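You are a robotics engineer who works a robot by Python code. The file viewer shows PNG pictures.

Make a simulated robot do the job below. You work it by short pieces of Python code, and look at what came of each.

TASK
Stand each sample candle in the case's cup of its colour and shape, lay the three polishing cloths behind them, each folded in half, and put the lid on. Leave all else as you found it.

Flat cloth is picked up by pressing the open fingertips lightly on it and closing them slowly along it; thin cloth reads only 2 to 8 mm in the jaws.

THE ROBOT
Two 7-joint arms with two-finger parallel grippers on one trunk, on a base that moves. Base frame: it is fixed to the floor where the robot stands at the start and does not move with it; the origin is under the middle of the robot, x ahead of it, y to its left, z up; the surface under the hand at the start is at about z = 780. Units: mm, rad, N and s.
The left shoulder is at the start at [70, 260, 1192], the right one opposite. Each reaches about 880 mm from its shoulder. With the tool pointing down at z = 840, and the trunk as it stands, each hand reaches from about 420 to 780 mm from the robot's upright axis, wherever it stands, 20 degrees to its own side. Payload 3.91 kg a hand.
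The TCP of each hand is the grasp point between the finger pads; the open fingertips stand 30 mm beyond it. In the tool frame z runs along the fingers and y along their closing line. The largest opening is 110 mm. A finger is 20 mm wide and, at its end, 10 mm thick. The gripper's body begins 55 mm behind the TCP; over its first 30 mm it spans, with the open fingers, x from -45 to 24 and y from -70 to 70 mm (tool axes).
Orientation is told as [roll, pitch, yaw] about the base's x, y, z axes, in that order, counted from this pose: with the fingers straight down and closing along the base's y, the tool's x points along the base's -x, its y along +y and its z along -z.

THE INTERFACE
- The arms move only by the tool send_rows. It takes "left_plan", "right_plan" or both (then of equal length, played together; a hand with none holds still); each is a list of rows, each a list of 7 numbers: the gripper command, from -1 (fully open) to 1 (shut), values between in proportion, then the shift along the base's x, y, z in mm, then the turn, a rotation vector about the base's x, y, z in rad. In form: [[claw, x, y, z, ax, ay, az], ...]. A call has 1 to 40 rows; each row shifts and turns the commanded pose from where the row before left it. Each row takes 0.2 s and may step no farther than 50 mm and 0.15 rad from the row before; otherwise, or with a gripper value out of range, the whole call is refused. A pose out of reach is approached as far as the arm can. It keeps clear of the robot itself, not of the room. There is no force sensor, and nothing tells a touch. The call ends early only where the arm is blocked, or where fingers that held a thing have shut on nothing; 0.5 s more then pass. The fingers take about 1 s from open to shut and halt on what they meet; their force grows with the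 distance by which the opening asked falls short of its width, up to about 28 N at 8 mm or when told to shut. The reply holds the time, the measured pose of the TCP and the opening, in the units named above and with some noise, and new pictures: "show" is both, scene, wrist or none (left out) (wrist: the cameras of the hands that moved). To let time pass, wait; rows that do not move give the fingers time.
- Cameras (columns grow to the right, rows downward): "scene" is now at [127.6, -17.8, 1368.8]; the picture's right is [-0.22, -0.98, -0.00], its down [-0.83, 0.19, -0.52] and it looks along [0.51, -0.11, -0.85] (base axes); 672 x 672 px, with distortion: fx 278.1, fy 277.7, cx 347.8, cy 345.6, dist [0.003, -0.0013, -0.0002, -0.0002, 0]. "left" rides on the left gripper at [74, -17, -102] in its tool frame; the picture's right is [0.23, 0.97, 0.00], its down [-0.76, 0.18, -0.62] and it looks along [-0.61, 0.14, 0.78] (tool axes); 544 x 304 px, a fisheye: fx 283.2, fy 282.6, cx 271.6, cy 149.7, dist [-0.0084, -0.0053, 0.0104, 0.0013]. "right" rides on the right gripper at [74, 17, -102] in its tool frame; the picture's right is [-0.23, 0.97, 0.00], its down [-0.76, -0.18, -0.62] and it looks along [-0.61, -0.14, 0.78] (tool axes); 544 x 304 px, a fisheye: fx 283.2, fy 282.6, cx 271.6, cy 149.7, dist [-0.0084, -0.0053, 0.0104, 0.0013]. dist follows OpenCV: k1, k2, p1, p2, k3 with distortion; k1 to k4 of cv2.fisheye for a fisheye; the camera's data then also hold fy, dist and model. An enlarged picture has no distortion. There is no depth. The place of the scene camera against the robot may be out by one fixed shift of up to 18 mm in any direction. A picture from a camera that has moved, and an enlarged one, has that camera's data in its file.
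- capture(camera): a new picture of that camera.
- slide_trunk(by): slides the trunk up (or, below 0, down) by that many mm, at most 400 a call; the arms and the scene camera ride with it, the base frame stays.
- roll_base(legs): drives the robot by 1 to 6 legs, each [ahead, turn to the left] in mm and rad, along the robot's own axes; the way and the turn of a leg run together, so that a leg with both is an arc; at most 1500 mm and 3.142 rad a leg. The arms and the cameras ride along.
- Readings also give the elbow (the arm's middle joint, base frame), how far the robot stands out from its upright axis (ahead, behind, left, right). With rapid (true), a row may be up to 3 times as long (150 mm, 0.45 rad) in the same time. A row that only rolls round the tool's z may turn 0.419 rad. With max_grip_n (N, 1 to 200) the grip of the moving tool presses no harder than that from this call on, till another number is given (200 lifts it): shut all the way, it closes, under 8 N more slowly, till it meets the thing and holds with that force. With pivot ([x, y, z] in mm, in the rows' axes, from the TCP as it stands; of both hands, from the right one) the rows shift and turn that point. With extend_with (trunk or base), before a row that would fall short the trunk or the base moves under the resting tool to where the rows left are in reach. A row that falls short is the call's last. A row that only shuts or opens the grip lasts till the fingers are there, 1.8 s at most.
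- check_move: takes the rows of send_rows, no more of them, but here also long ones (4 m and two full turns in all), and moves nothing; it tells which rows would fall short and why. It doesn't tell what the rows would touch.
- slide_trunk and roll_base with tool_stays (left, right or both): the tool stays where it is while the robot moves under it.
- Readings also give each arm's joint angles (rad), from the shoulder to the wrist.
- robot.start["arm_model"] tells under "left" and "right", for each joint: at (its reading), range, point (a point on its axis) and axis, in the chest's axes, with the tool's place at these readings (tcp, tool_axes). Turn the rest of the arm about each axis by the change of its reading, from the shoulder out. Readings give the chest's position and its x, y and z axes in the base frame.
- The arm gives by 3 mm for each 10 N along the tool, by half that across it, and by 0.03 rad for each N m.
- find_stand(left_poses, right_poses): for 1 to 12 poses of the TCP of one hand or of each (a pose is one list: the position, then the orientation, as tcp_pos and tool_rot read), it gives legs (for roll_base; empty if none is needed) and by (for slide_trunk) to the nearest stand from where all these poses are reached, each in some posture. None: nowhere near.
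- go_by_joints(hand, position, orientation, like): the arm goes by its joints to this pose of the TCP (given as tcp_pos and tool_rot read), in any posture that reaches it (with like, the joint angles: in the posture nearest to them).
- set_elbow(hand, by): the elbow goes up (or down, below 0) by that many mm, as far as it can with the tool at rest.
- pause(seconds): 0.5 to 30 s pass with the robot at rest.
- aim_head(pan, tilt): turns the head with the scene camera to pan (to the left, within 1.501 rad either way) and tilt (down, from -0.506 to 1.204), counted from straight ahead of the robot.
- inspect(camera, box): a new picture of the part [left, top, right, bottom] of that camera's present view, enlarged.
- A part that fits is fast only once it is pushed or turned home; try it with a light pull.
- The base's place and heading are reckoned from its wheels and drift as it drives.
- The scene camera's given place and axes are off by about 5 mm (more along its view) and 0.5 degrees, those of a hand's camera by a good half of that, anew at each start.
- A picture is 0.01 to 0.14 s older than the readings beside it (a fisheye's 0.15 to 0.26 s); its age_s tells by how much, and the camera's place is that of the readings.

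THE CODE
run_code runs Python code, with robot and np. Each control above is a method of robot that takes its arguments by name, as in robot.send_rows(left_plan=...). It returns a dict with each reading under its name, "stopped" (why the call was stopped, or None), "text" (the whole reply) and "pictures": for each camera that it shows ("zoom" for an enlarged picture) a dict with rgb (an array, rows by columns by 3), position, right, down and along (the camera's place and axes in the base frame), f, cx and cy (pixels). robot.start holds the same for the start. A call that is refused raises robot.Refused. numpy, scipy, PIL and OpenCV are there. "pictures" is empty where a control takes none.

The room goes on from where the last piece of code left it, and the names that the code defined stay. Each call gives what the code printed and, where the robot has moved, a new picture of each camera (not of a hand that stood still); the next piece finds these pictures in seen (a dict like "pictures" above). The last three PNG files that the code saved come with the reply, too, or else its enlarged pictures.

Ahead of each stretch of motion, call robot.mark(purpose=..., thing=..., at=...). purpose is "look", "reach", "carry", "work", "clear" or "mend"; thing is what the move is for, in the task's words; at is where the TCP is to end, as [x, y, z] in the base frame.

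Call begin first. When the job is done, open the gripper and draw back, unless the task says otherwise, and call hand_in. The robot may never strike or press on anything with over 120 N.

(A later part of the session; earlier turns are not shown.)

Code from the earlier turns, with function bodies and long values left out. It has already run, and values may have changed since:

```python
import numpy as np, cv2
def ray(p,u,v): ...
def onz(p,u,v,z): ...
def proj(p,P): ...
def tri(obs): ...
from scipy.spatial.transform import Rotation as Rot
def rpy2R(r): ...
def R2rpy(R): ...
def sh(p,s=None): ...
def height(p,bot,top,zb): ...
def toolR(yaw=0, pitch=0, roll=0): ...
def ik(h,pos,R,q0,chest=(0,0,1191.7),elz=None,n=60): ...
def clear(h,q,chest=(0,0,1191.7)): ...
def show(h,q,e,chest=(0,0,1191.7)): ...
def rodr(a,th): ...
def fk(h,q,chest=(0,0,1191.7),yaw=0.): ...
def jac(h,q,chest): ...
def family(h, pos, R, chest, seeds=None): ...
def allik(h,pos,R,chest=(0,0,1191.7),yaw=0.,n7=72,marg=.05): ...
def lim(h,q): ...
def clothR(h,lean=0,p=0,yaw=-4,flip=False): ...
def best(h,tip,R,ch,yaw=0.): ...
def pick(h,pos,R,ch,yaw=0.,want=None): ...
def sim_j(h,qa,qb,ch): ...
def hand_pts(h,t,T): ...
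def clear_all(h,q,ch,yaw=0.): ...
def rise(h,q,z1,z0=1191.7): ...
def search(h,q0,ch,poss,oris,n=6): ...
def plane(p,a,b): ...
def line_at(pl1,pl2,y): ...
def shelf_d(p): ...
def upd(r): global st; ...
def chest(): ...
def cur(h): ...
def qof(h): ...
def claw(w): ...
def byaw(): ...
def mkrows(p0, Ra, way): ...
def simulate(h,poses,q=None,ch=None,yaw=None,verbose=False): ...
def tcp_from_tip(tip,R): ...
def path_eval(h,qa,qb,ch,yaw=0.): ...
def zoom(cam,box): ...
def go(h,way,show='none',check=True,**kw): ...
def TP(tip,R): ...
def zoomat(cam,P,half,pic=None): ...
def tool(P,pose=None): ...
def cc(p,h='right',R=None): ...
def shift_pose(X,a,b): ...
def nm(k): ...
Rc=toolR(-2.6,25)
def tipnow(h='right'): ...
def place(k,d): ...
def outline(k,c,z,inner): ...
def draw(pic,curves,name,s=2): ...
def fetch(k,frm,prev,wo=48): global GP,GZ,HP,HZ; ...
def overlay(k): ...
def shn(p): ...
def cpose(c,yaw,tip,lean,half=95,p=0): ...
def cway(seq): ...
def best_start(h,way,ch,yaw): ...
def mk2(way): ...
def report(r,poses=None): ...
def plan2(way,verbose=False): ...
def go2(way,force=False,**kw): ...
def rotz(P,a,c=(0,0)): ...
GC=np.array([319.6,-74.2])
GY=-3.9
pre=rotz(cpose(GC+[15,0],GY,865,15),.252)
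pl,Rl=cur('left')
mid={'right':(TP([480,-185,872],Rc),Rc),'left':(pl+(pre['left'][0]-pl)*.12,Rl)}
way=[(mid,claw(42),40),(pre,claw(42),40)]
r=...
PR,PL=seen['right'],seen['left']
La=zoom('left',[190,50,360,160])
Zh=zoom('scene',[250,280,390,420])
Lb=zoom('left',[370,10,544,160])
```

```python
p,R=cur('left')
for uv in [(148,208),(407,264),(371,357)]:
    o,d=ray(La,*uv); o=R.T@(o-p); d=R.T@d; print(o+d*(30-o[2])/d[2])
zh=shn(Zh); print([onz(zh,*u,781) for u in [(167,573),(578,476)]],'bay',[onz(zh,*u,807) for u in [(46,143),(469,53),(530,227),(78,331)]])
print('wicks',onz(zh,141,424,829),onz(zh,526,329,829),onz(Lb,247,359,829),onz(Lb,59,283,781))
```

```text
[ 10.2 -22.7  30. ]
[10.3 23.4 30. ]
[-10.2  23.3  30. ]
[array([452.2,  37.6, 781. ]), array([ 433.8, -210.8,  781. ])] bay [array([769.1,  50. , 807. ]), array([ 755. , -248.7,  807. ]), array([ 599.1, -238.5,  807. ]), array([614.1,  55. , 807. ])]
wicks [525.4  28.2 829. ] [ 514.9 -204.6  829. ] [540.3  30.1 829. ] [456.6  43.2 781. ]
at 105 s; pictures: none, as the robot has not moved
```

```python
CB={'right':np.array([0,-3.3,-3.]),'left':np.array([0,-.3,4.])}
GC=np.array([319.5,-74.]); GY=-4.2; W0=claw(42)
robot.mark(purpose='reach',thing='grey polishing cloth',at=[312,-169,809])
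r=go2([(cpose(GC,GY,792,0),W0,20),(cpose(GC,GY,779,0),W0,-2)])
La=zoom('left',[190,50,360,200]); Ra2=zoom('right',[190,50,360,200])
```

```text
sim left 4 {'err': np.float64(0.0), 'shelf': 172, 'lim': np.float64(0.18), 'elz': (965, 968)} [0.02, 0.06, -0.81, 1.81, 0.26, -1.79, -0.99]
 sim right 4 {'err': np.float64(0.0), 'shelf': 175, 'lim': np.float64(0.16), 'elz': (968, 969)} [-0.16, -0.12, -0.13, 1.91, -0.64, -1.8, -0.86]
 check: every row is in reach
 left tip=[326.2  20.9 781.6] err=[-0.4  0.1  2.6] rot=[ 0.1 -0.2 -0.2] w=42.1 el=[124.0, 251.0, 965.0] q=[0.02, 0.06, -0.8, 1.82, 0.25, -1.79, -0.98] shelf=181
 right tip=[ 312.4 -169.   781.1] err=[-0.  -0.2  2.1] rot=[-0.1  0.1  0. ] w=41.7 el=[19.0, -213.0, 969.0] q=[-0.16, -0.12, -0.13, 1.91, -0.64, -1.81, -0.87] shelf=184
 stopped None chest [  -1.2    0.4 1343.7] yaw -0.101 t 106.6
at 107 s; pictures: scene, right, left, 137_zoom.png, 138_zoom.png
```

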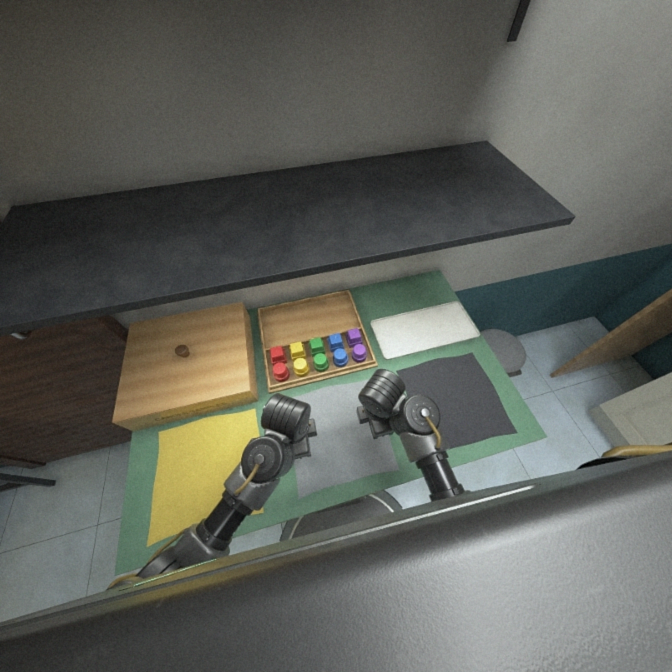

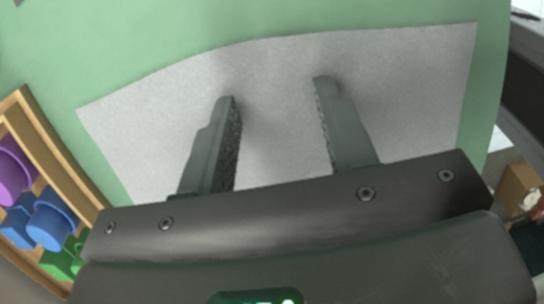

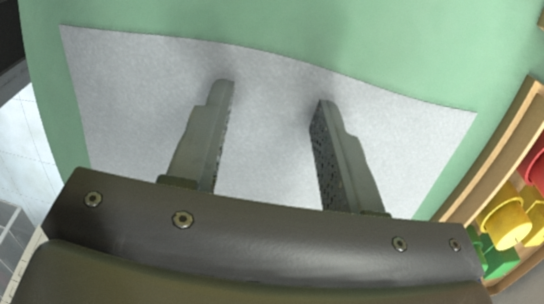

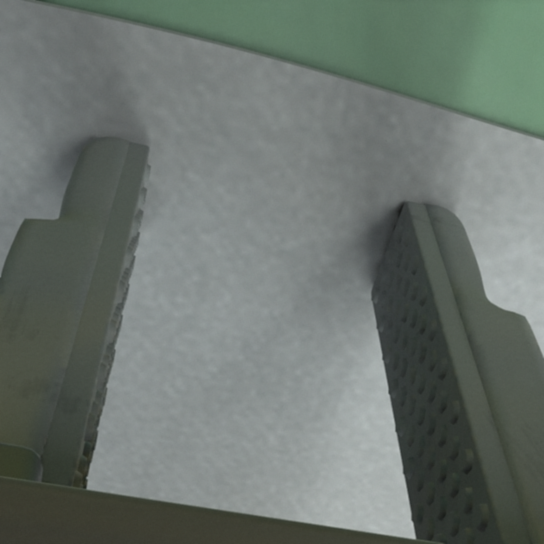

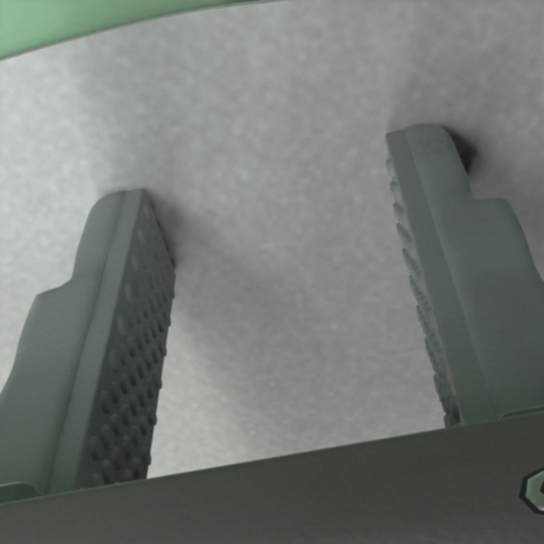

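```python
def pinch(dz=-1.,ws=(36,30,24,18,13)):
    rows=[[claw(w),0,0,dz if i==0 else 0,0,0,0] for i,w in enumerate(ws)]+[[1,0,0,0,0,0,0]]
    r=upd(robot.send_rows(left_plan=rows,right_plan=rows,max_grip_n=200)); report(r); return r
robot.mark(purpose='reach',thing='grey polishing cloth',at=[312,-169,809])
r=pinch()
La=zoom('left',[150,10,400,220]); Ra2=zoom('right',[150,10,400,220])
```

```text
left tip=[325.9  20.1 781.6]  w=4.7 el=[123.0, 250.0, 965.0] q=[0.01, 0.06, -0.8, 1.82, 0.24, -1.8, -0.99] shelf=180
 right tip=[ 312.8 -168.8  781. ]  w=2.3 el=[19.0, -213.0, 968.0] q=[-0.16, -0.12, -0.13, 1.91, -0.64, -1.81, -0.86] shelf=184
 stopped None chest [  -1.2    0.1 1343.4] yaw -0.101 t 112.9
at 113 s; pictures: scene, right, left, 141_zoom.png, 142_zoom.png
```

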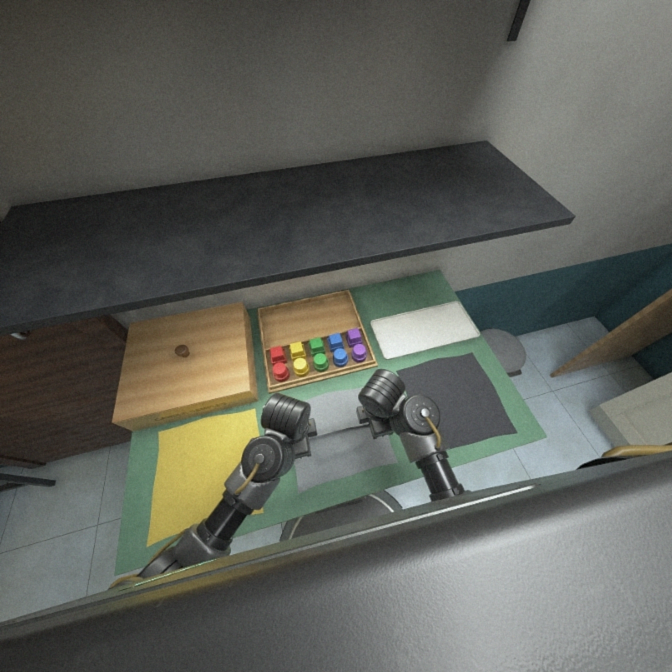

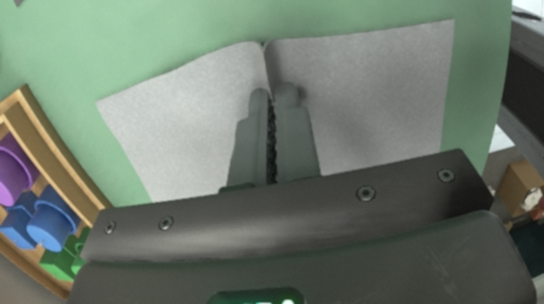

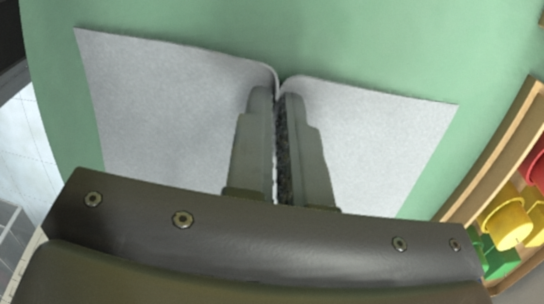

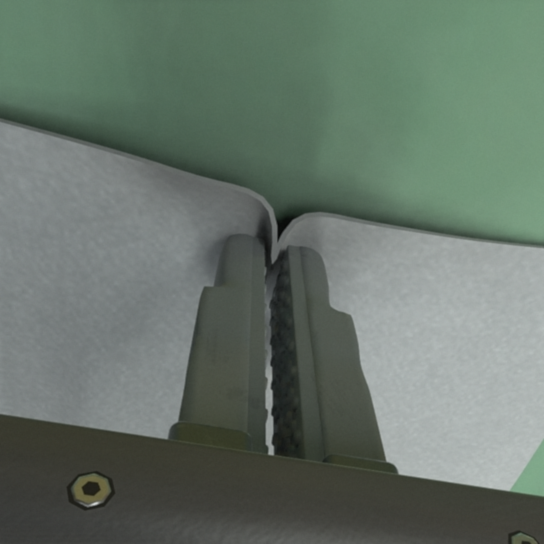

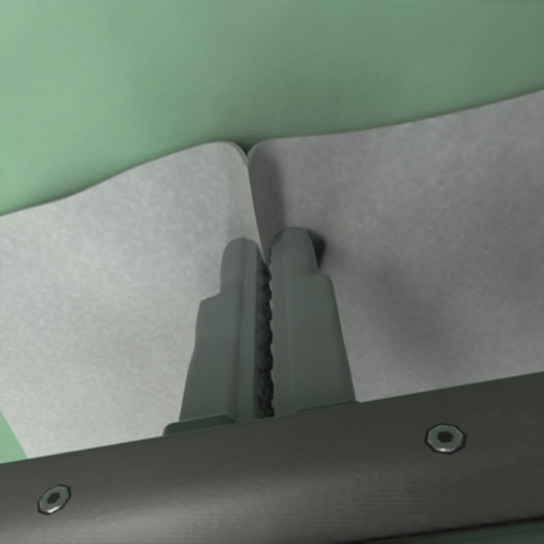

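```python
robot.mark(purpose='work',thing='grey polishing cloth',at=[350,-172,925])
r=go2([(cpose(GC+[2,0],GY,820,4),1,20),(cpose(GC+[18,-1],GY,870,16),1,25),(cpose(GC+[45,-3],GY,903,26),1,25)])
La=zoom('left',[100,0,450,220]); Ra2=zoom('right',[100,0,450,220]); Zi=zoom('scene',[260,340,420,500])
```

```text
sim left 6 {'err': np.float64(0.0), 'shelf': 151, 'lim': np.float64(0.12), 'elz': (965, 1000)} [0.36, 0.29, -1.23, 2.18, 0.02, -1.89, -0.32]
 sim right 6 {'err': np.float64(0.0), 'shelf': 153, 'lim': np.float64(0.14), 'elz': (965, 971)} [-0.15, -0.01, -0.26, 2.3, -0.79, -1.77, -0.61]
 check: left hand would fall short: row 4, 5, 6 (row 4: the arm would meet the robot's body; short by 23.0 mm and 0.105 rad; the last pose is in reach with the trunk moved by -50.0 mm; with extend_with the robot looks for a place from which the rows are in reach)
Traceback (most recent call last):
  File "code56", line 3, in <module>
    r=go2([(cpose(GC+[2,0],GY,820,4),1,20),(cpose(GC+[18,-1],GY,870,16),1,25),(cpose(GC+[45,-3],GY,903,26),1,25)])
  File "code50", line 27, in go2
    if not ok and not force: raise RuntimeError('plan')
                             ^^^^^^^^^^^^^^^^^^^^^^^^^^
RuntimeError: plan
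at 113 s; pictures: scene
```

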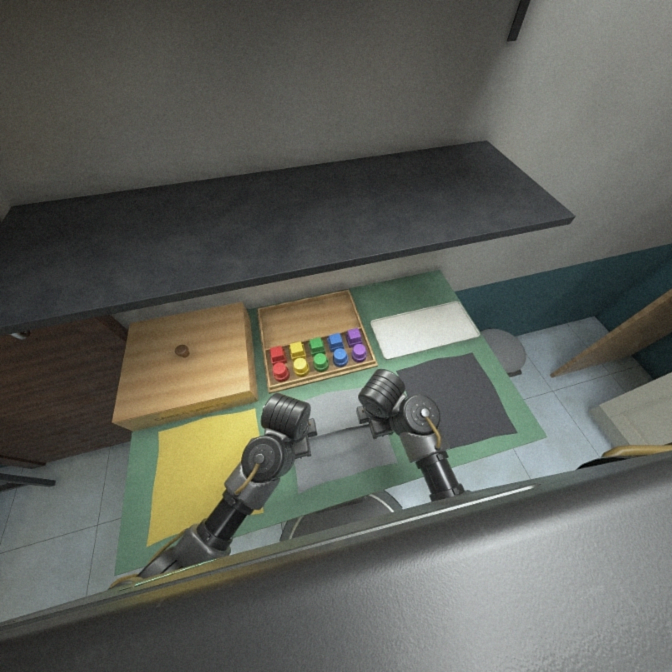

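```python
def seqway(c,yaw,L,cl=1,step=25):
    e=np.array([np.cos(np.radians(yaw)),np.sin(np.radians(yaw))])
    return [(cpose(c+e*l[0],yaw,l[1],l[2],p=l[3] if len(l)>3 else 0),cl,step) for l in L]
for L in ([(8,820,3),(35,870,10),(70,903,18)],[(12,820,3),(45,870,12),(85,903,22)],[(5,820,0,6),(25,870,6,14),(55,903,14,18)],[(8,820,2,4),(35,870,8,10),(70,903,18,12)]):
    print(L); _=plan2(seqway(GC,GY,L))
```

```text
[(8, 820, 3), (35, 870, 10), (70, 903, 18)]
 sim left 7 {'err': np.float64(0.0), 'shelf': 117, 'lim': np.float64(0.06), 'elz': (965, 984)} [0.27, 0.17, -0.97, 2.09, 0.15, -1.94, -0.7]
 sim right 7 {'err': np.float64(0.0), 'shelf': 121, 'lim': np.float64(0.07), 'elz': (969, 972)} [-0.07, -0.17, -0.14, 2.2, -0.66, -1.9, -0.9]
 check: left hand would fall short: row 6, 7 (row 6: the arm would meet the robot's body; short by 19.0 mm and 0.07 rad; another posture of the arm reaches the last pose; with extend_with the robot looks for a place from which the rows are in reach)
[(12, 820, 3), (45, 870, 12), (85, 903, 22)]
 sim left 7 {'err': np.float64(0.0), 'shelf': 119, 'lim': np.float64(0.09), 'elz': (965, 990)} [0.31, 0.21, -1.02, 2.08, 0.12, -1.88, -0.63]
 sim right 7 {'err': np.float64(0.0), 'shelf': 121, 'lim': np.float64(0.11), 'elz': (967, 971)} [-0.05, -0.11, -0.17, 2.19, -0.69, -1.83, -0.81]
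 check: left hand would fall short: row 6, 7 (row 6: the arm would meet the robot's body; short by 15.0 mm and 0.052 rad; the last pose is in reach with the trunk moved by -50.0 mm; with extend_with the robot looks for a place from which the rows are in reach)
[(5, 820, 0, 6), (25, 870, 6, 14), (55, 903, 14, 18)]
 sim left 7 {'err': np.float64(0.0), 'shelf': 116, 'lim': np.float64(0.15), 'elz': (964, 965)} [-0.07, -0.06, -0.51, 2.19, 0.31, -1.8, -1.38]
 sim right 7 {'err': np.float64(0.0), 'shelf': 123, 'lim': np.float64(0.02), 'elz': (974, 990)} [-0.12, -0.38, 0.09, 2.24, -0.03, -1.9, -1.79]
 check: every row is in reach
[(8, 820, 2, 4), (35, 870, 8, 10), (70, 903, 18, 12)]
 sim left 7 {'err': np.float64(0.0), 'shelf': 116, 'lim': np.float64(0.15), 'elz': (964, 966)} [0.05, 0.09, -0.7, 2.16, 0.23, -1.77, -1.08]
 sim right 7 {'err': np.float64(0.0), 'shelf': 121, 'lim': np.float64(0.02), 'elz': (972, 990)} [-0.12, -0.38, 0.1, 2.23, -0.37, -1.81, -1.49]
 check: every row is in reach
at 113 s; pictures: scene
```

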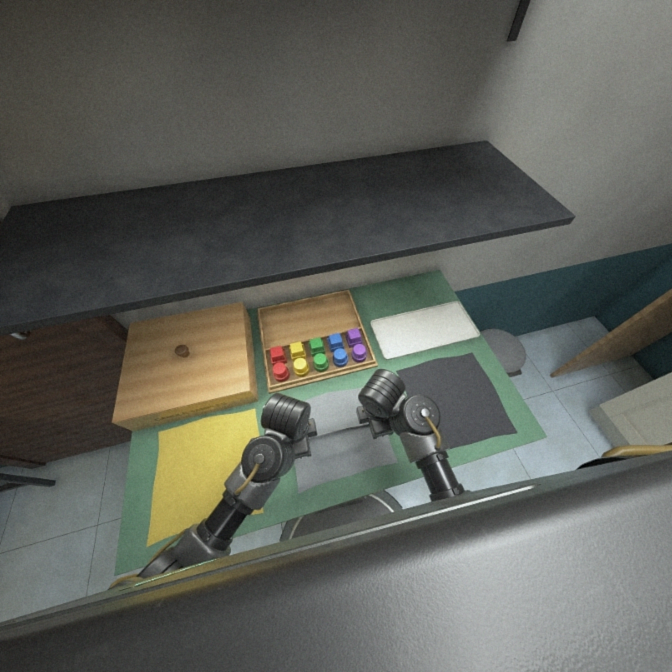

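```python
def cp(c,yaw,tip,lean,pl=0,pr=0,half=95):
    a=cpose(c,yaw,tip,lean,half,pl); b=cpose(c,yaw,tip,lean,half,pr); return {'left':a['left'],'right':b['right']}
for pl_,dy in ((8,0),(6,15),(0,40),(10,0)):
    way=[(cp(GC+[6,dy*.1],GY,820,2,pl_*.3),1,25),(cp(GC+[30,dy*.5],GY,870,9,pl_*.8),1,25),(cp(GC+[65,dy],GY,903,19,pl_),1,25),(cp([480,-82+dy*.5],-3.3,905,36,pl_*.7),1,30),(cp([600,-90],-2.7,895,40),1,30)]
    print(pl_,dy); _=plan2(way)
```

```text
8 0
 sim left 15 {'err': np.float64(0.0), 'shelf': 54, 'lim': np.float64(0.12), 'elz': (965, 1039)} [0.59, 0.22, -1.05, 1.62, 0.04, -1.4, -0.5]
 sim right 15 {'err': np.float64(0.0), 'shelf': 36, 'lim': np.float64(0.05), 'elz': (966, 1068)} [0.65, 0.39, -0.97, 1.66, -0.61, -1.22, -0.01]
 check: every row is in reach
6 15
 sim left 16 {'err': np.float64(0.0), 'shelf': 54, 'lim': np.float64(0.1), 'elz': (965, 1040)} [0.59, 0.22, -1.05, 1.62, 0.01, -1.4, -0.47]
 sim right 16 {'err': np.float64(0.0), 'shelf': 34, 'lim': np.float64(0.05), 'elz': (966, 1071)} [0.67, 0.39, -0.99, 1.66, -0.62, -1.22, 0.01]
 check: every row is in reach
0 40
 sim left 16 {'err': np.float64(0.0), 'shelf': 54, 'lim': np.float64(0.05), 'elz': (965, 1042)} [0.6, 0.23, -1.05, 1.62, -0.04, -1.4, -0.42]
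 sim right 16 {'err': np.float64(0.0), 'shelf': 31, 'lim': np.float64(0.05), 'elz': (967, 1075)} [0.68, 0.4, -1.01, 1.66, -0.64, -1.21, 0.05]
 check: every row is in reach
10 0
 sim left 15 {'err': np.float64(0.0), 'shelf': 54, 'lim': np.float64(0.14), 'elz': (965, 1038)} [0.58, 0.22, -1.05, 1.62, 0.07, -1.4, -0.53]
 sim right 15 {'err': np.float64(0.0), 'shelf': 36, 'lim': np.float64(0.05), 'elz': (966, 1068)} [0.65, 0.39, -0.97, 1.66, -0.61, -1.22, -0.01]
 check: every row is in reach
at 113 s; pictures: scene
```

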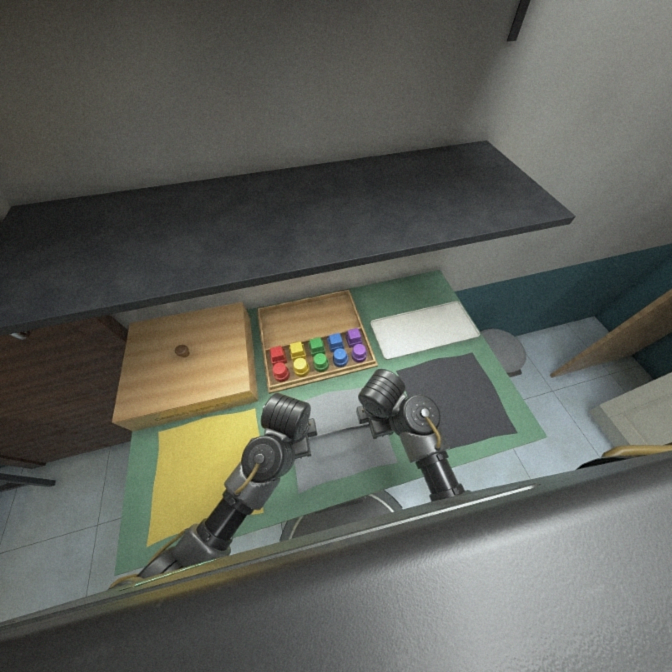

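```python
robot.mark(purpose='work',thing='grey polishing cloth',at=[368,-169,931])
r=go2([(cp(GC+[6,0],GY,820,2,2.4),1,20),(cp(GC+[30,0],GY,870,9,6.4),1,20),(cp(GC+[65,0],GY,903,19,8),1,20)])
La=zoom('left',[100,0,450,220]); Ra2=zoom('right',[100,0,450,220]); Zi=zoom('scene',[250,330,410,490])
```

```text
sim left 8 {'err': np.float64(0.0), 'shelf': 124, 'lim': np.float64(0.12), 'elz': (965, 972)} [0.12, 0.17, -0.83, 2.17, 0.19, -1.81, -0.89]
 sim right 8 {'err': np.float64(0.0), 'shelf': 128, 'lim': np.float64(0.05), 'elz': (969, 973)} [-0.09, -0.16, -0.16, 2.22, -0.68, -1.89, -0.85]
 check: every row is in reach
 left tip=[391.2  21.1 898.9] err=[-0.4  0.4 -4.2] rot=[-0.1 -0.2  0.3] w=2.0 el=[164.0, 289.0, 972.0] q=[0.11, 0.18, -0.83, 2.17, 0.18, -1.79, -0.87] shelf=128
 right tip=[ 378.  -169.   899.6] err=[ 0.5 -0.5 -3.4] rot=[0.3 0.2 0.3] w=2.3 el=[47.0, -229.0, 966.0] q=[-0.08, -0.08, -0.25, 2.21, -0.54, -1.87, -0.88] shelf=130
 stopped None chest [   0.2   -0.3 1343.4] yaw -0.101 t 115.0
at 117 s; pictures: scene, right, left, 158_zoom.png, 159_zoom.png, 160_zoom.png
```

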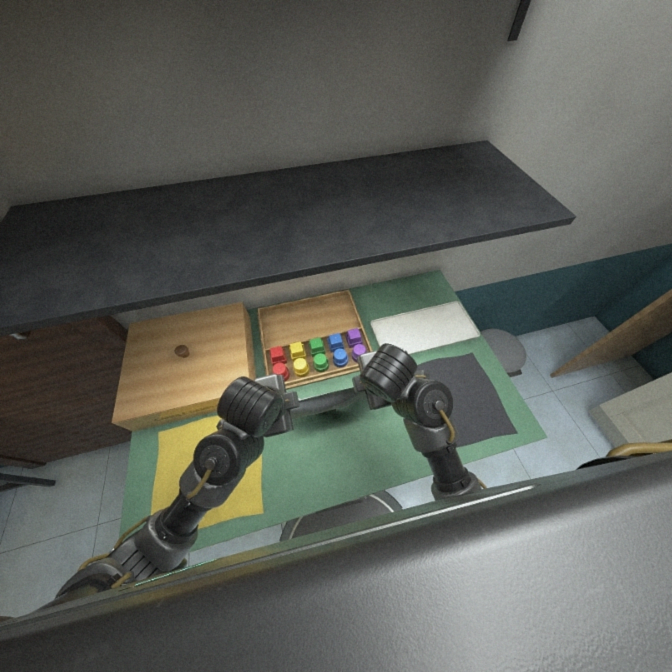

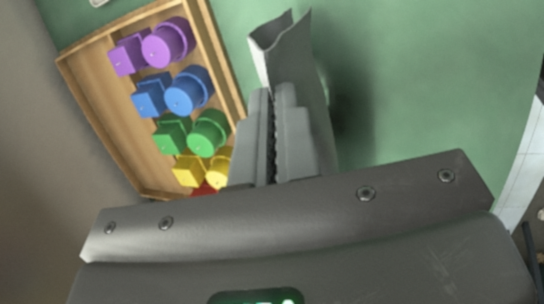

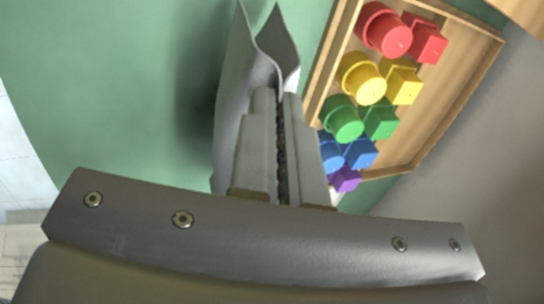

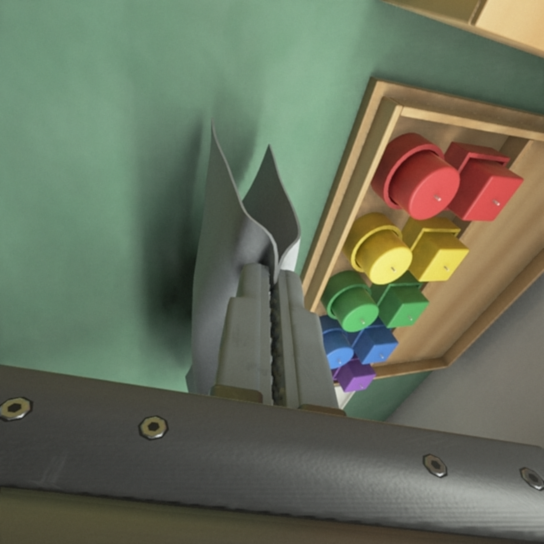

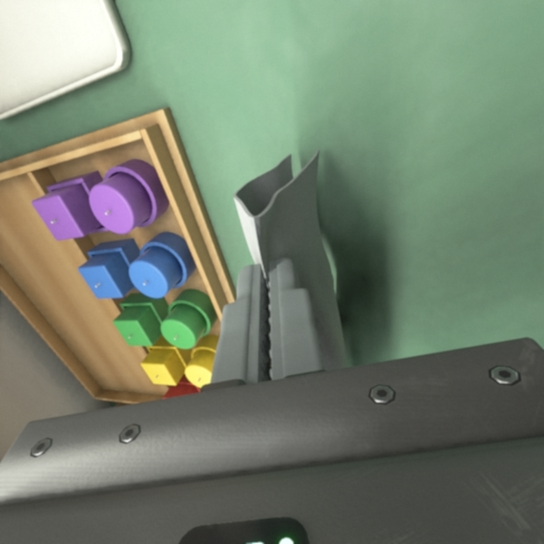

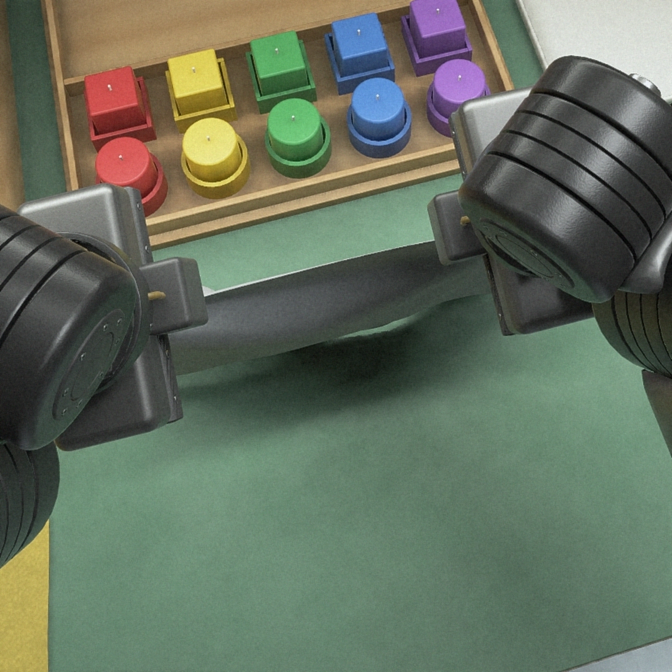

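```python
la,ra=cc(La,'left'),cc(Ra2,'right')
print(onz(la,435,198,829),onz(la,494,201,829),onz(ra,110,212,829),onz(ra,57,221,829))
print([onz(cc(seen['left'],'left'),*u,807) for u in [(504,40)]],[onz(cc(seen['right'],'right'),*u,807) for u in [(55,57)]])
BY=-2.7; BC=np.array([685.,-93.5])   # bay centre
def bay(s,dy=0): return BC+s*np.array([np.cos(np.radians(BY)),np.sin(np.radians(BY))])+[0,dy]
way1=[(cp([470,-81],-3.4,905,34,6),1,25),(cp(bay(-110),BY,900,42),1,25)]
way2=[(cp(bay(-50),BY,872,40),1,20),(cp(bay(-5),BY,840,37),1,20),(cp(bay(28),BY,808,34),1,15)]
way3=[(cp(bay(50),BY,822,37),claw(20),15)]
_=plan2(way1+way2+way3)
```

```text
[531.8  31.  829. ] [587.4  29.7 829. ] [ 518.4 -199.6  829. ] [ 574.8 -202.8  829. ]
[array([769. ,  63.2, 807. ])] [array([ 751.7, -253.1,  807. ])]
 sim left 22 {'err': np.float64(0.0), 'shelf': 57, 'lim': np.float64(0.27), 'elz': (976, 1092)} [0.79, -0.03, -0.89, 0.73, -0.12, -0.88, -0.55]
 sim right 22 {'err': np.float64(0.0), 'shelf': 38, 'lim': np.float64(0.2), 'elz': (965, 1114)} [0.88, 0.11, -1.08, 0.75, -0.37, -0.71, -0.3]
 check: every row is in reach
at 117 s; pictures: scene
```

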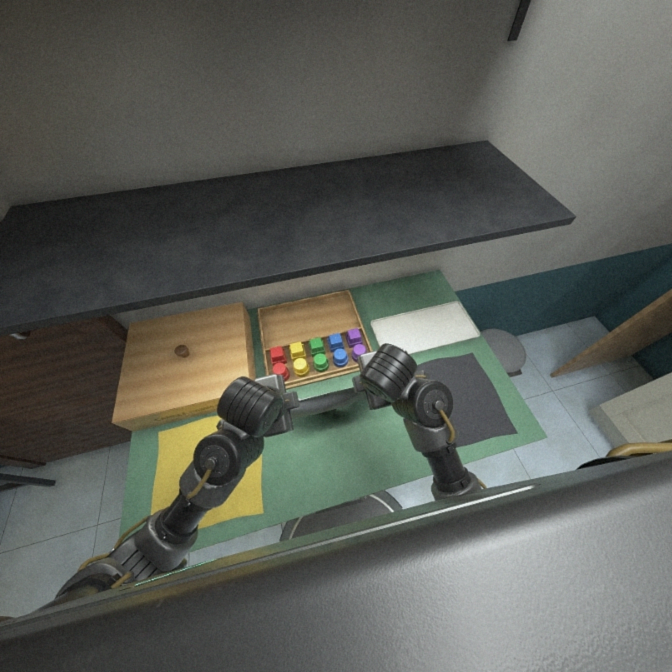

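```python
BC=np.array([684.,-94.])
way1=[(cp([470,-81],-3.4,905,34,6),1,25),(cp(bay(-110),BY,900,42),1,25),(cp(bay(-50),BY,872,40),1,20)]
robot.mark(purpose='carry',thing='grey polishing cloth',at=[691,-190,833])
r=go2(way1)
La=zoom('left',[60,0,420,220]); Ra2=zoom('right',[120,0,480,220]); Zi=zoom('scene',[240,270,400,430])
```

```text
sim left 13 {'err': np.float64(0.0), 'shelf': 64, 'lim': np.float64(0.27), 'elz': (976, 1050)} [0.62, 0.19, -1.03, 1.45, -0.03, -1.28, -0.47]
 sim right 13 {'err': np.float64(0.0), 'shelf': 48, 'lim': np.float64(0.2), 'elz': (965, 1076)} [0.7, 0.36, -1.05, 1.49, -0.46, -1.11, -0.12]
 check: every row is in reach
 left tip=[639.3   3.7 871.9] err=[0.9 0.5 0. ] rot=[-0.1  0.3 -0.2] w=2.0 el=[326.0, 270.0, 1042.0] q=[0.6, 0.18, -1.0, 1.45, -0.01, -1.28, -0.51] shelf=74
 right tip=[ 629.2 -186.2  872. ] err=[-0.5  0.4 -0.2] rot=[-0.  -0.4 -0.2] w=2.3 el=[276.0, -398.0, 1075.0] q=[0.7, 0.36, -1.05, 1.5, -0.43, -1.11, -0.14] shelf=52
 stopped None chest [   0.3   -0.1 1343.7] yaw -0.101 t 119.7
at 120 s; pictures: scene, right, left, 166_zoom.png, 167_zoom.png, 168_zoom.png
```

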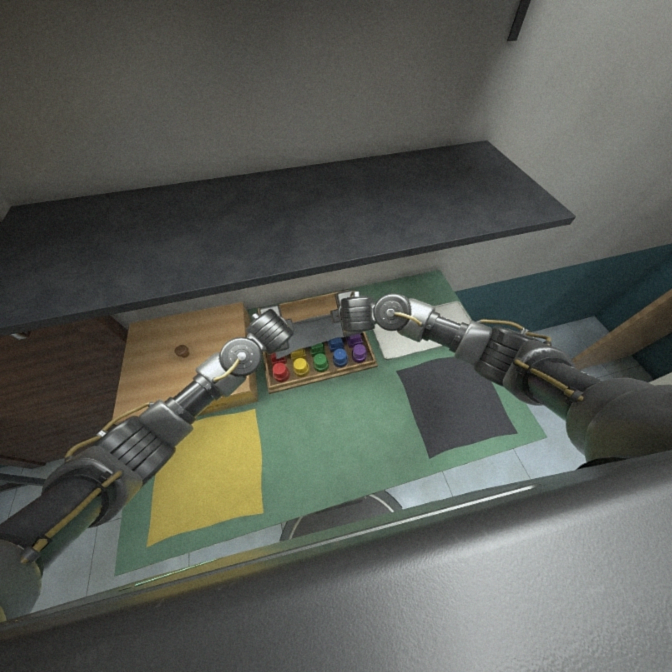

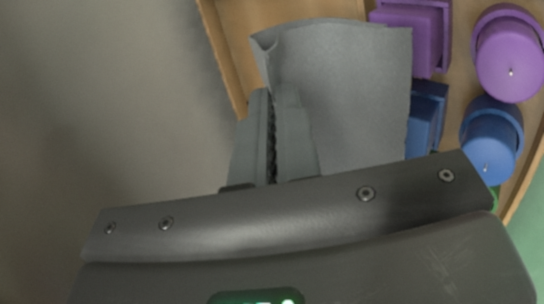

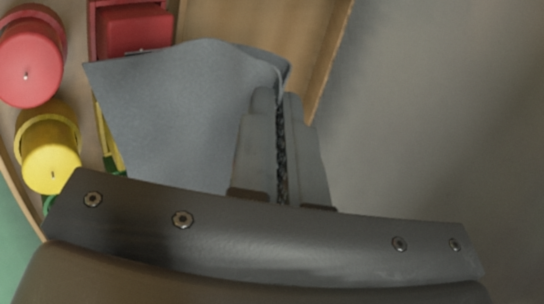

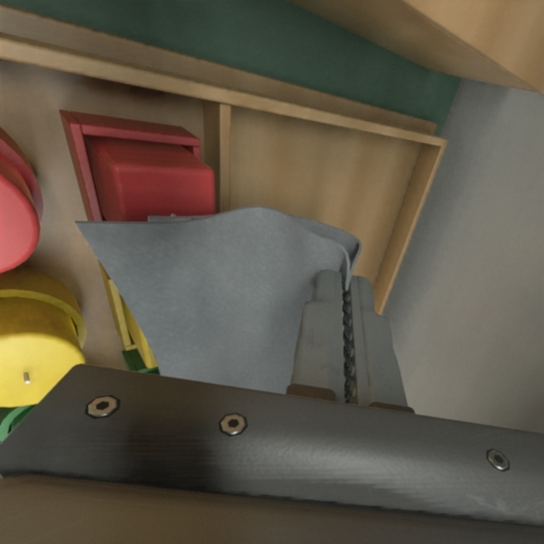

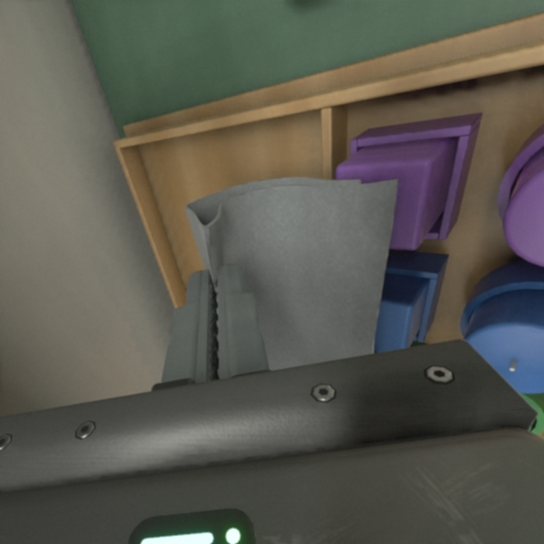

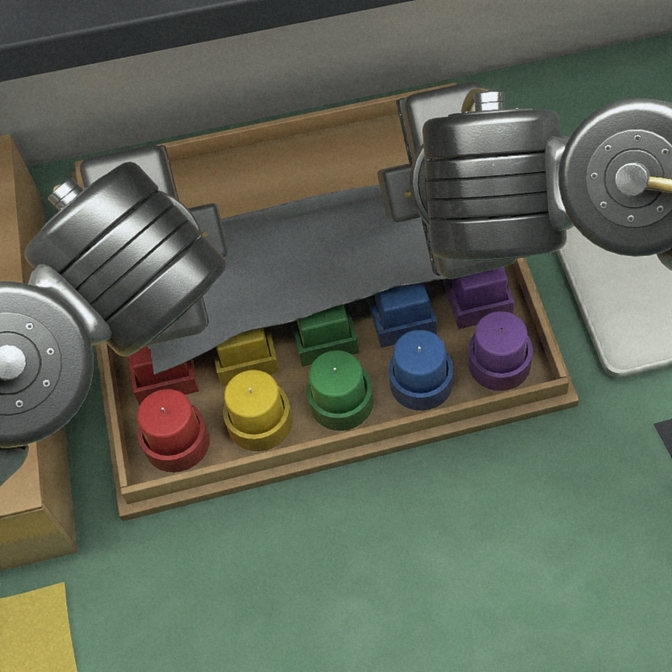

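```python
r=go2([(cp(bay(-5),BY,843,38),1,18),(cp(bay(30),BY,814,35),1,15)])
La=zoom('left',[60,0,420,220]); Ra2=zoom('right',[120,0,480,220]); Zi=zoom('scene',[240,270,400,430])
```

```text
sim left 8 {'err': np.float64(0.0), 'shelf': 71, 'lim': np.float64(0.39), 'elz': (1044, 1078)} [0.74, -0.01, -0.87, 0.83, -0.12, -0.94, -0.56]
 sim right 8 {'err': np.float64(0.0), 'shelf': 49, 'lim': np.float64(0.54), 'elz': (1077, 1104)} [0.84, 0.14, -1.06, 0.85, -0.41, -0.77, -0.27]
 check: every row is in reach
 left tip=[718.9  -1.  813.9] err=[ 0.4 -0.6 -0.2] rot=[ 0.4 -0.1 -0.2] w=2.0 el=[363.0, 196.0, 1080.0] q=[0.75, -0.01, -0.88, 0.82, -0.12, -0.94, -0.56] shelf=70
 right tip=[ 710.3 -189.7  815.1] err=[0.8 0.6 1.1] rot=[-0.3  0.   0.3] w=2.3 el=[333.0, -321.0, 1104.0] q=[0.85, 0.14, -1.05, 0.85, -0.41, -0.78, -0.28] shelf=48
 stopped None chest [   0.2   -0.3 1343.6] yaw -0.101 t 122.0
at 122 s; pictures: scene, right, left, 172_zoom.png, 173_zoom.png, 174_zoom.png
```

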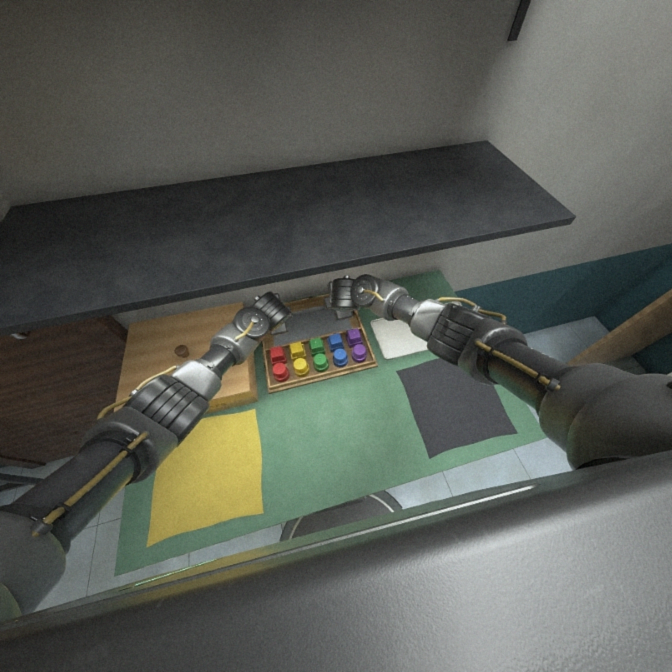

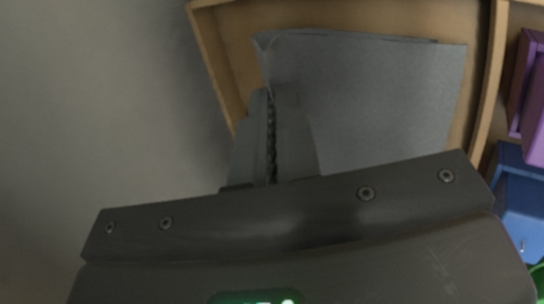

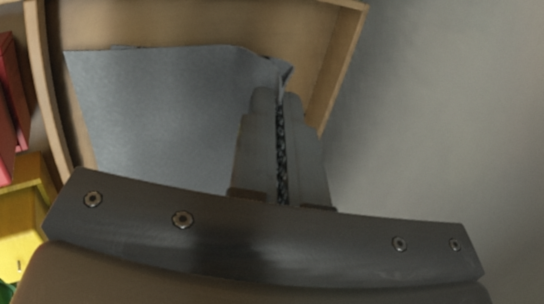

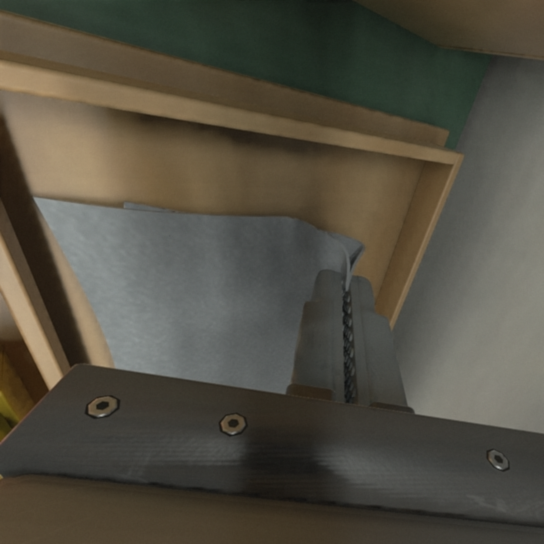

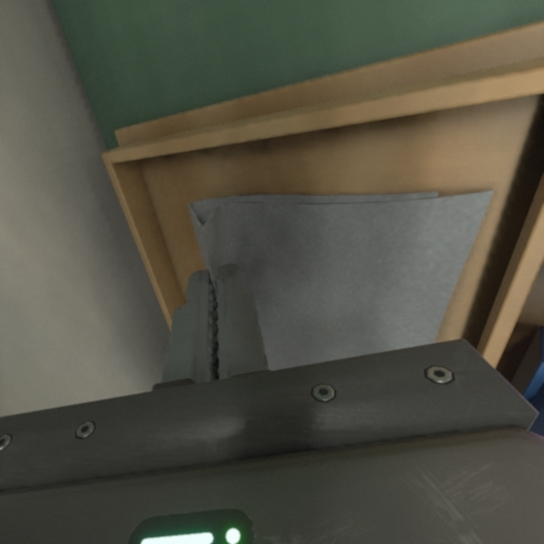

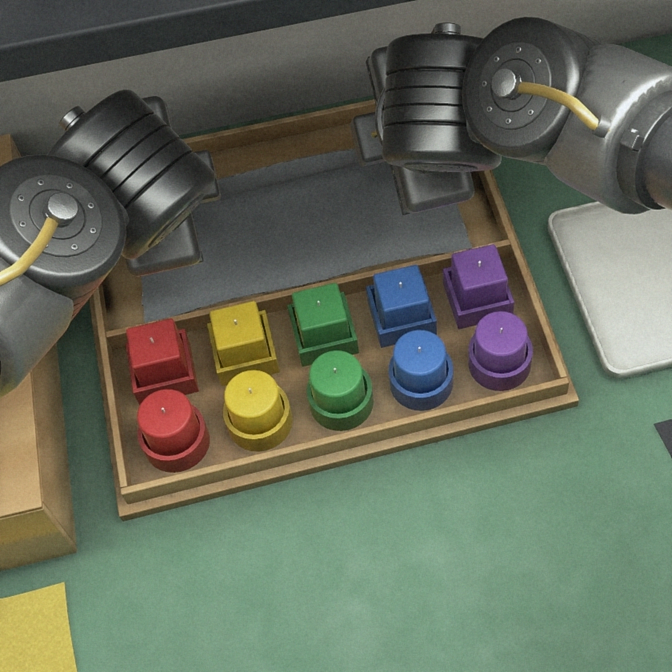

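```python
la,ra=cc(La,'left'),cc(Ra2,'right')
print('left top',onz(la,35,197,792),'bottom',onz(la,123,203,790),'back corner',onz(la,463,155,807))
print('right top',onz(ra,494,190,792),'bottom',onz(ra,438,192,790),'back corner',onz(ra,104,153,807))
L5=zoom('left',[220,20,340,140]); R5=zoom('right',[215,10,335,130])
```

```text
left top [623.1  37.  792. ] bottom [643.2  34.4 790. ] back corner [780.5  59.9 807. ]
right top [ 615.9 -217.5  792. ] bottom [ 629.9 -217.6  790. ] back corner [ 764.8 -253.6  807. ]
at 122 s; pictures: 176_zoom.png, 177_zoom.png
```

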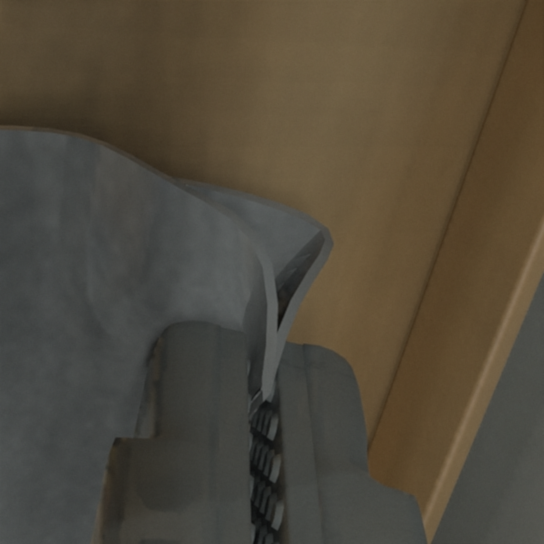

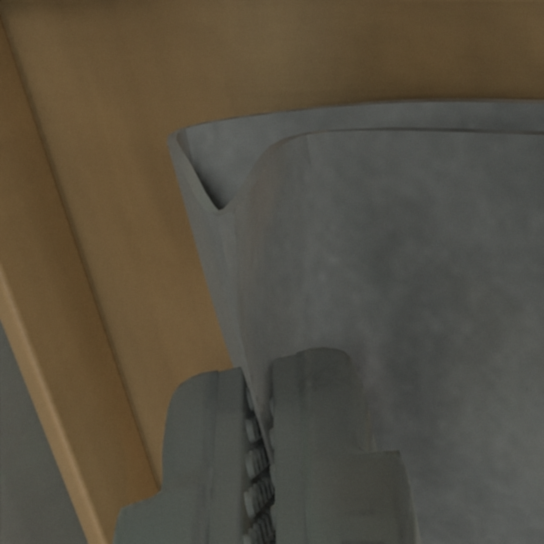

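```python
robot.mark(purpose='clear',thing='grey polishing cloth',at=[700,-190,880])
here={h:cur(h) for h in ('left','right')}
r=go2([(here,claw(15),-1),(cp(bay(40),BY,818,36),claw(30),-2),(cp(bay(54),BY,820,38),claw(30),-2),(cp(bay(52),BY,845,39),claw(30),-1),(cp(bay(20),BY,868,40),claw(42),-1)])
La=zoom('left',[60,0,420,220]); Ra2=zoom('right',[120,0,480,220]); Zi=zoom('scene',[240,270,400,430])
```

```text
sim left 7 {'err': np.float64(0.0), 'shelf': 56, 'lim': np.float64(0.36), 'elz': (1067, 1093)} [0.7, 0.08, -0.92, 1.14, -0.08, -1.11, -0.54]
 sim right 7 {'err': np.float64(0.0), 'shelf': 34, 'lim': np.float64(0.5), 'elz': (1099, 1112)} [0.81, 0.25, -1.04, 1.17, -0.42, -0.94, -0.22]
 check: every row is in reach
 left tip=[707.9   0.8 868.8] err=[-0.5  0.9  0.8] rot=[-0.4  0.2  0.1] w=42.1 el=[355.0, 233.0, 1066.0] q=[0.7, 0.09, -0.91, 1.15, -0.09, -1.11, -0.54] shelf=62
 right tip=[ 698.8 -190.1  867.8] err=[-0.6 -0.3 -0.2] rot=[ 0.1  0.2 -0.2] w=42.1 el=[317.0, -361.0, 1098.0] q=[0.81, 0.25, -1.03, 1.17, -0.42, -0.94, -0.22] shelf=38
 stopped None chest [  -0.3   -0.2 1343.6] yaw -0.101 t 124.5
at 124 s; pictures: scene, right, left, 180_zoom.png, 181_zoom.png, 182_zoom.png
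```

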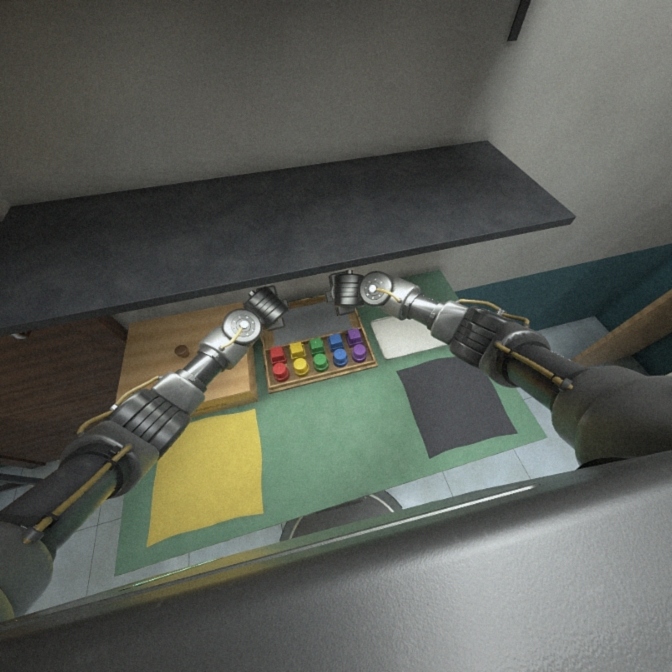

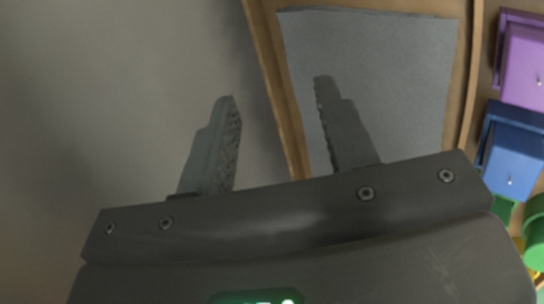

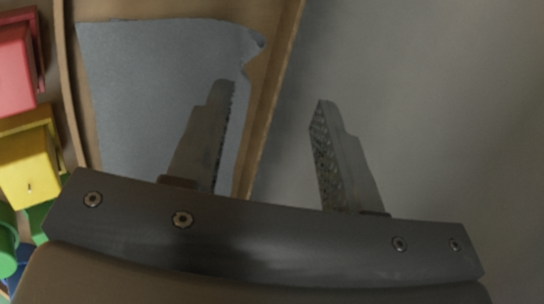

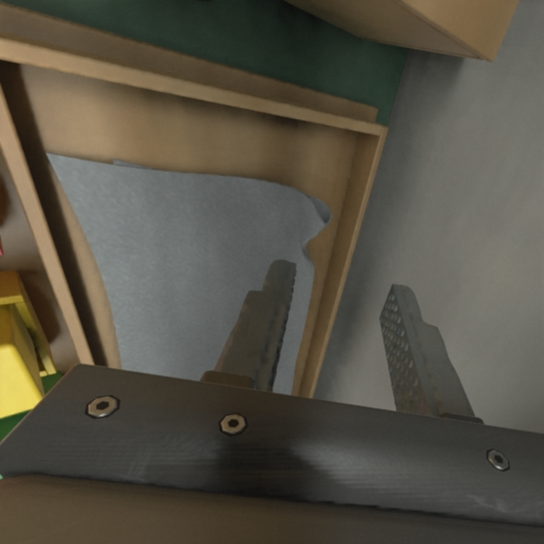

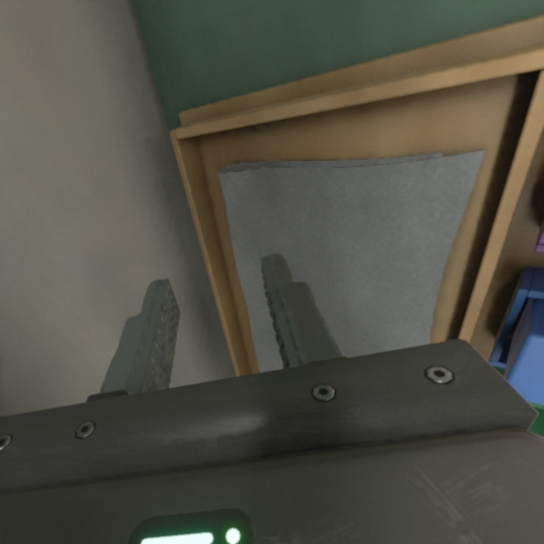

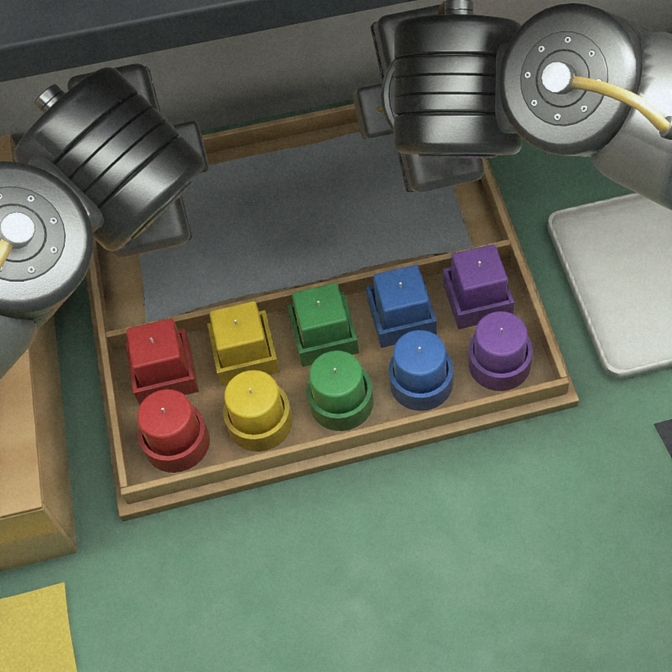

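```python
la,ra=cc(La,'left'),cc(Ra2,'right')
print('left top',onz(la,47,153,792),'bottom',onz(la,113,159,790),'fold',onz(la,330,214,792),onz(la,313,272,792))
print('right top',onz(ra,484,150,792),'bottom',onz(ra,443,153,790),'fold',onz(ra,219,173,792))
L5=zoom('left',[205,5,305,105]); R5=zoom('right',[260,0,470,80])
```

```text
left top [621.4  36.6 792. ] bottom [641.8  34.8 790. ] fold [761.    6.1 792. ] [754.6 -37.3 792. ]
right top [ 615.3 -217.7  792. ] bottom [ 628.9 -218.   790. ] fold [ 749.1 -223.7  792. ]
at 124 s; pictures: 184_zoom.png, 185_zoom.png
```

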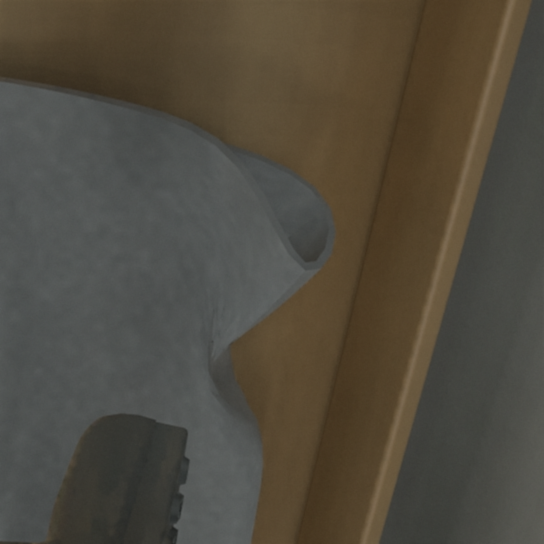

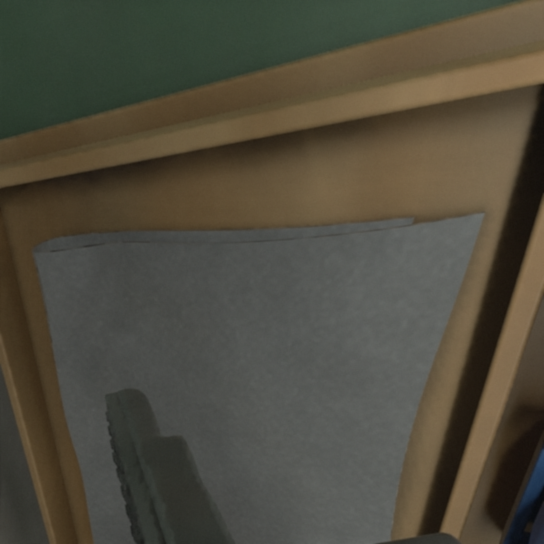

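```python
L5c=cc(L5,'left')
r=go2([(cp(bay(-45),BY,875,38),claw(42),35)])
L6=cc(zoomat('left',[745,15,805],55),'left'); Zi=zoom('scene',[245,280,345,380])
```

```text
sim left 2 {'err': np.float64(0.0), 'shelf': 67, 'lim': np.float64(0.52), 'elz': (1042, 1053)} [0.6, 0.15, -0.94, 1.43, -0.07, -1.29, -0.51]
 sim right 2 {'err': np.float64(0.0), 'shelf': 39, 'lim': np.float64(0.69), 'elz': (1073, 1086)} [0.69, 0.33, -0.96, 1.46, -0.55, -1.12, -0.13]
 check: every row is in reach
 left tip=[644.2   3.4 874.1] err=[ 0.5  0.3 -0.9] rot=[-0.  -0.3  0.1] w=42.1 el=[327.0, 263.0, 1043.0] q=[0.6, 0.16, -0.95, 1.43, -0.06, -1.29, -0.51] shelf=68
 right tip=[ 635.4 -187.2  874.6] err=[ 0.9 -0.4 -0.3] rot=[ 0.1  0.1 -0.1] w=42.1 el=[280.0, -387.0, 1073.0] q=[0.69, 0.32, -0.95, 1.46, -0.55, -1.12, -0.13] shelf=40
 stopped None chest [   0.9    0.1 1343.6] yaw -0.101 t 125.3
at 125 s; pictures: scene, right, left, 189_zoom.png, 190_zoom.png
```

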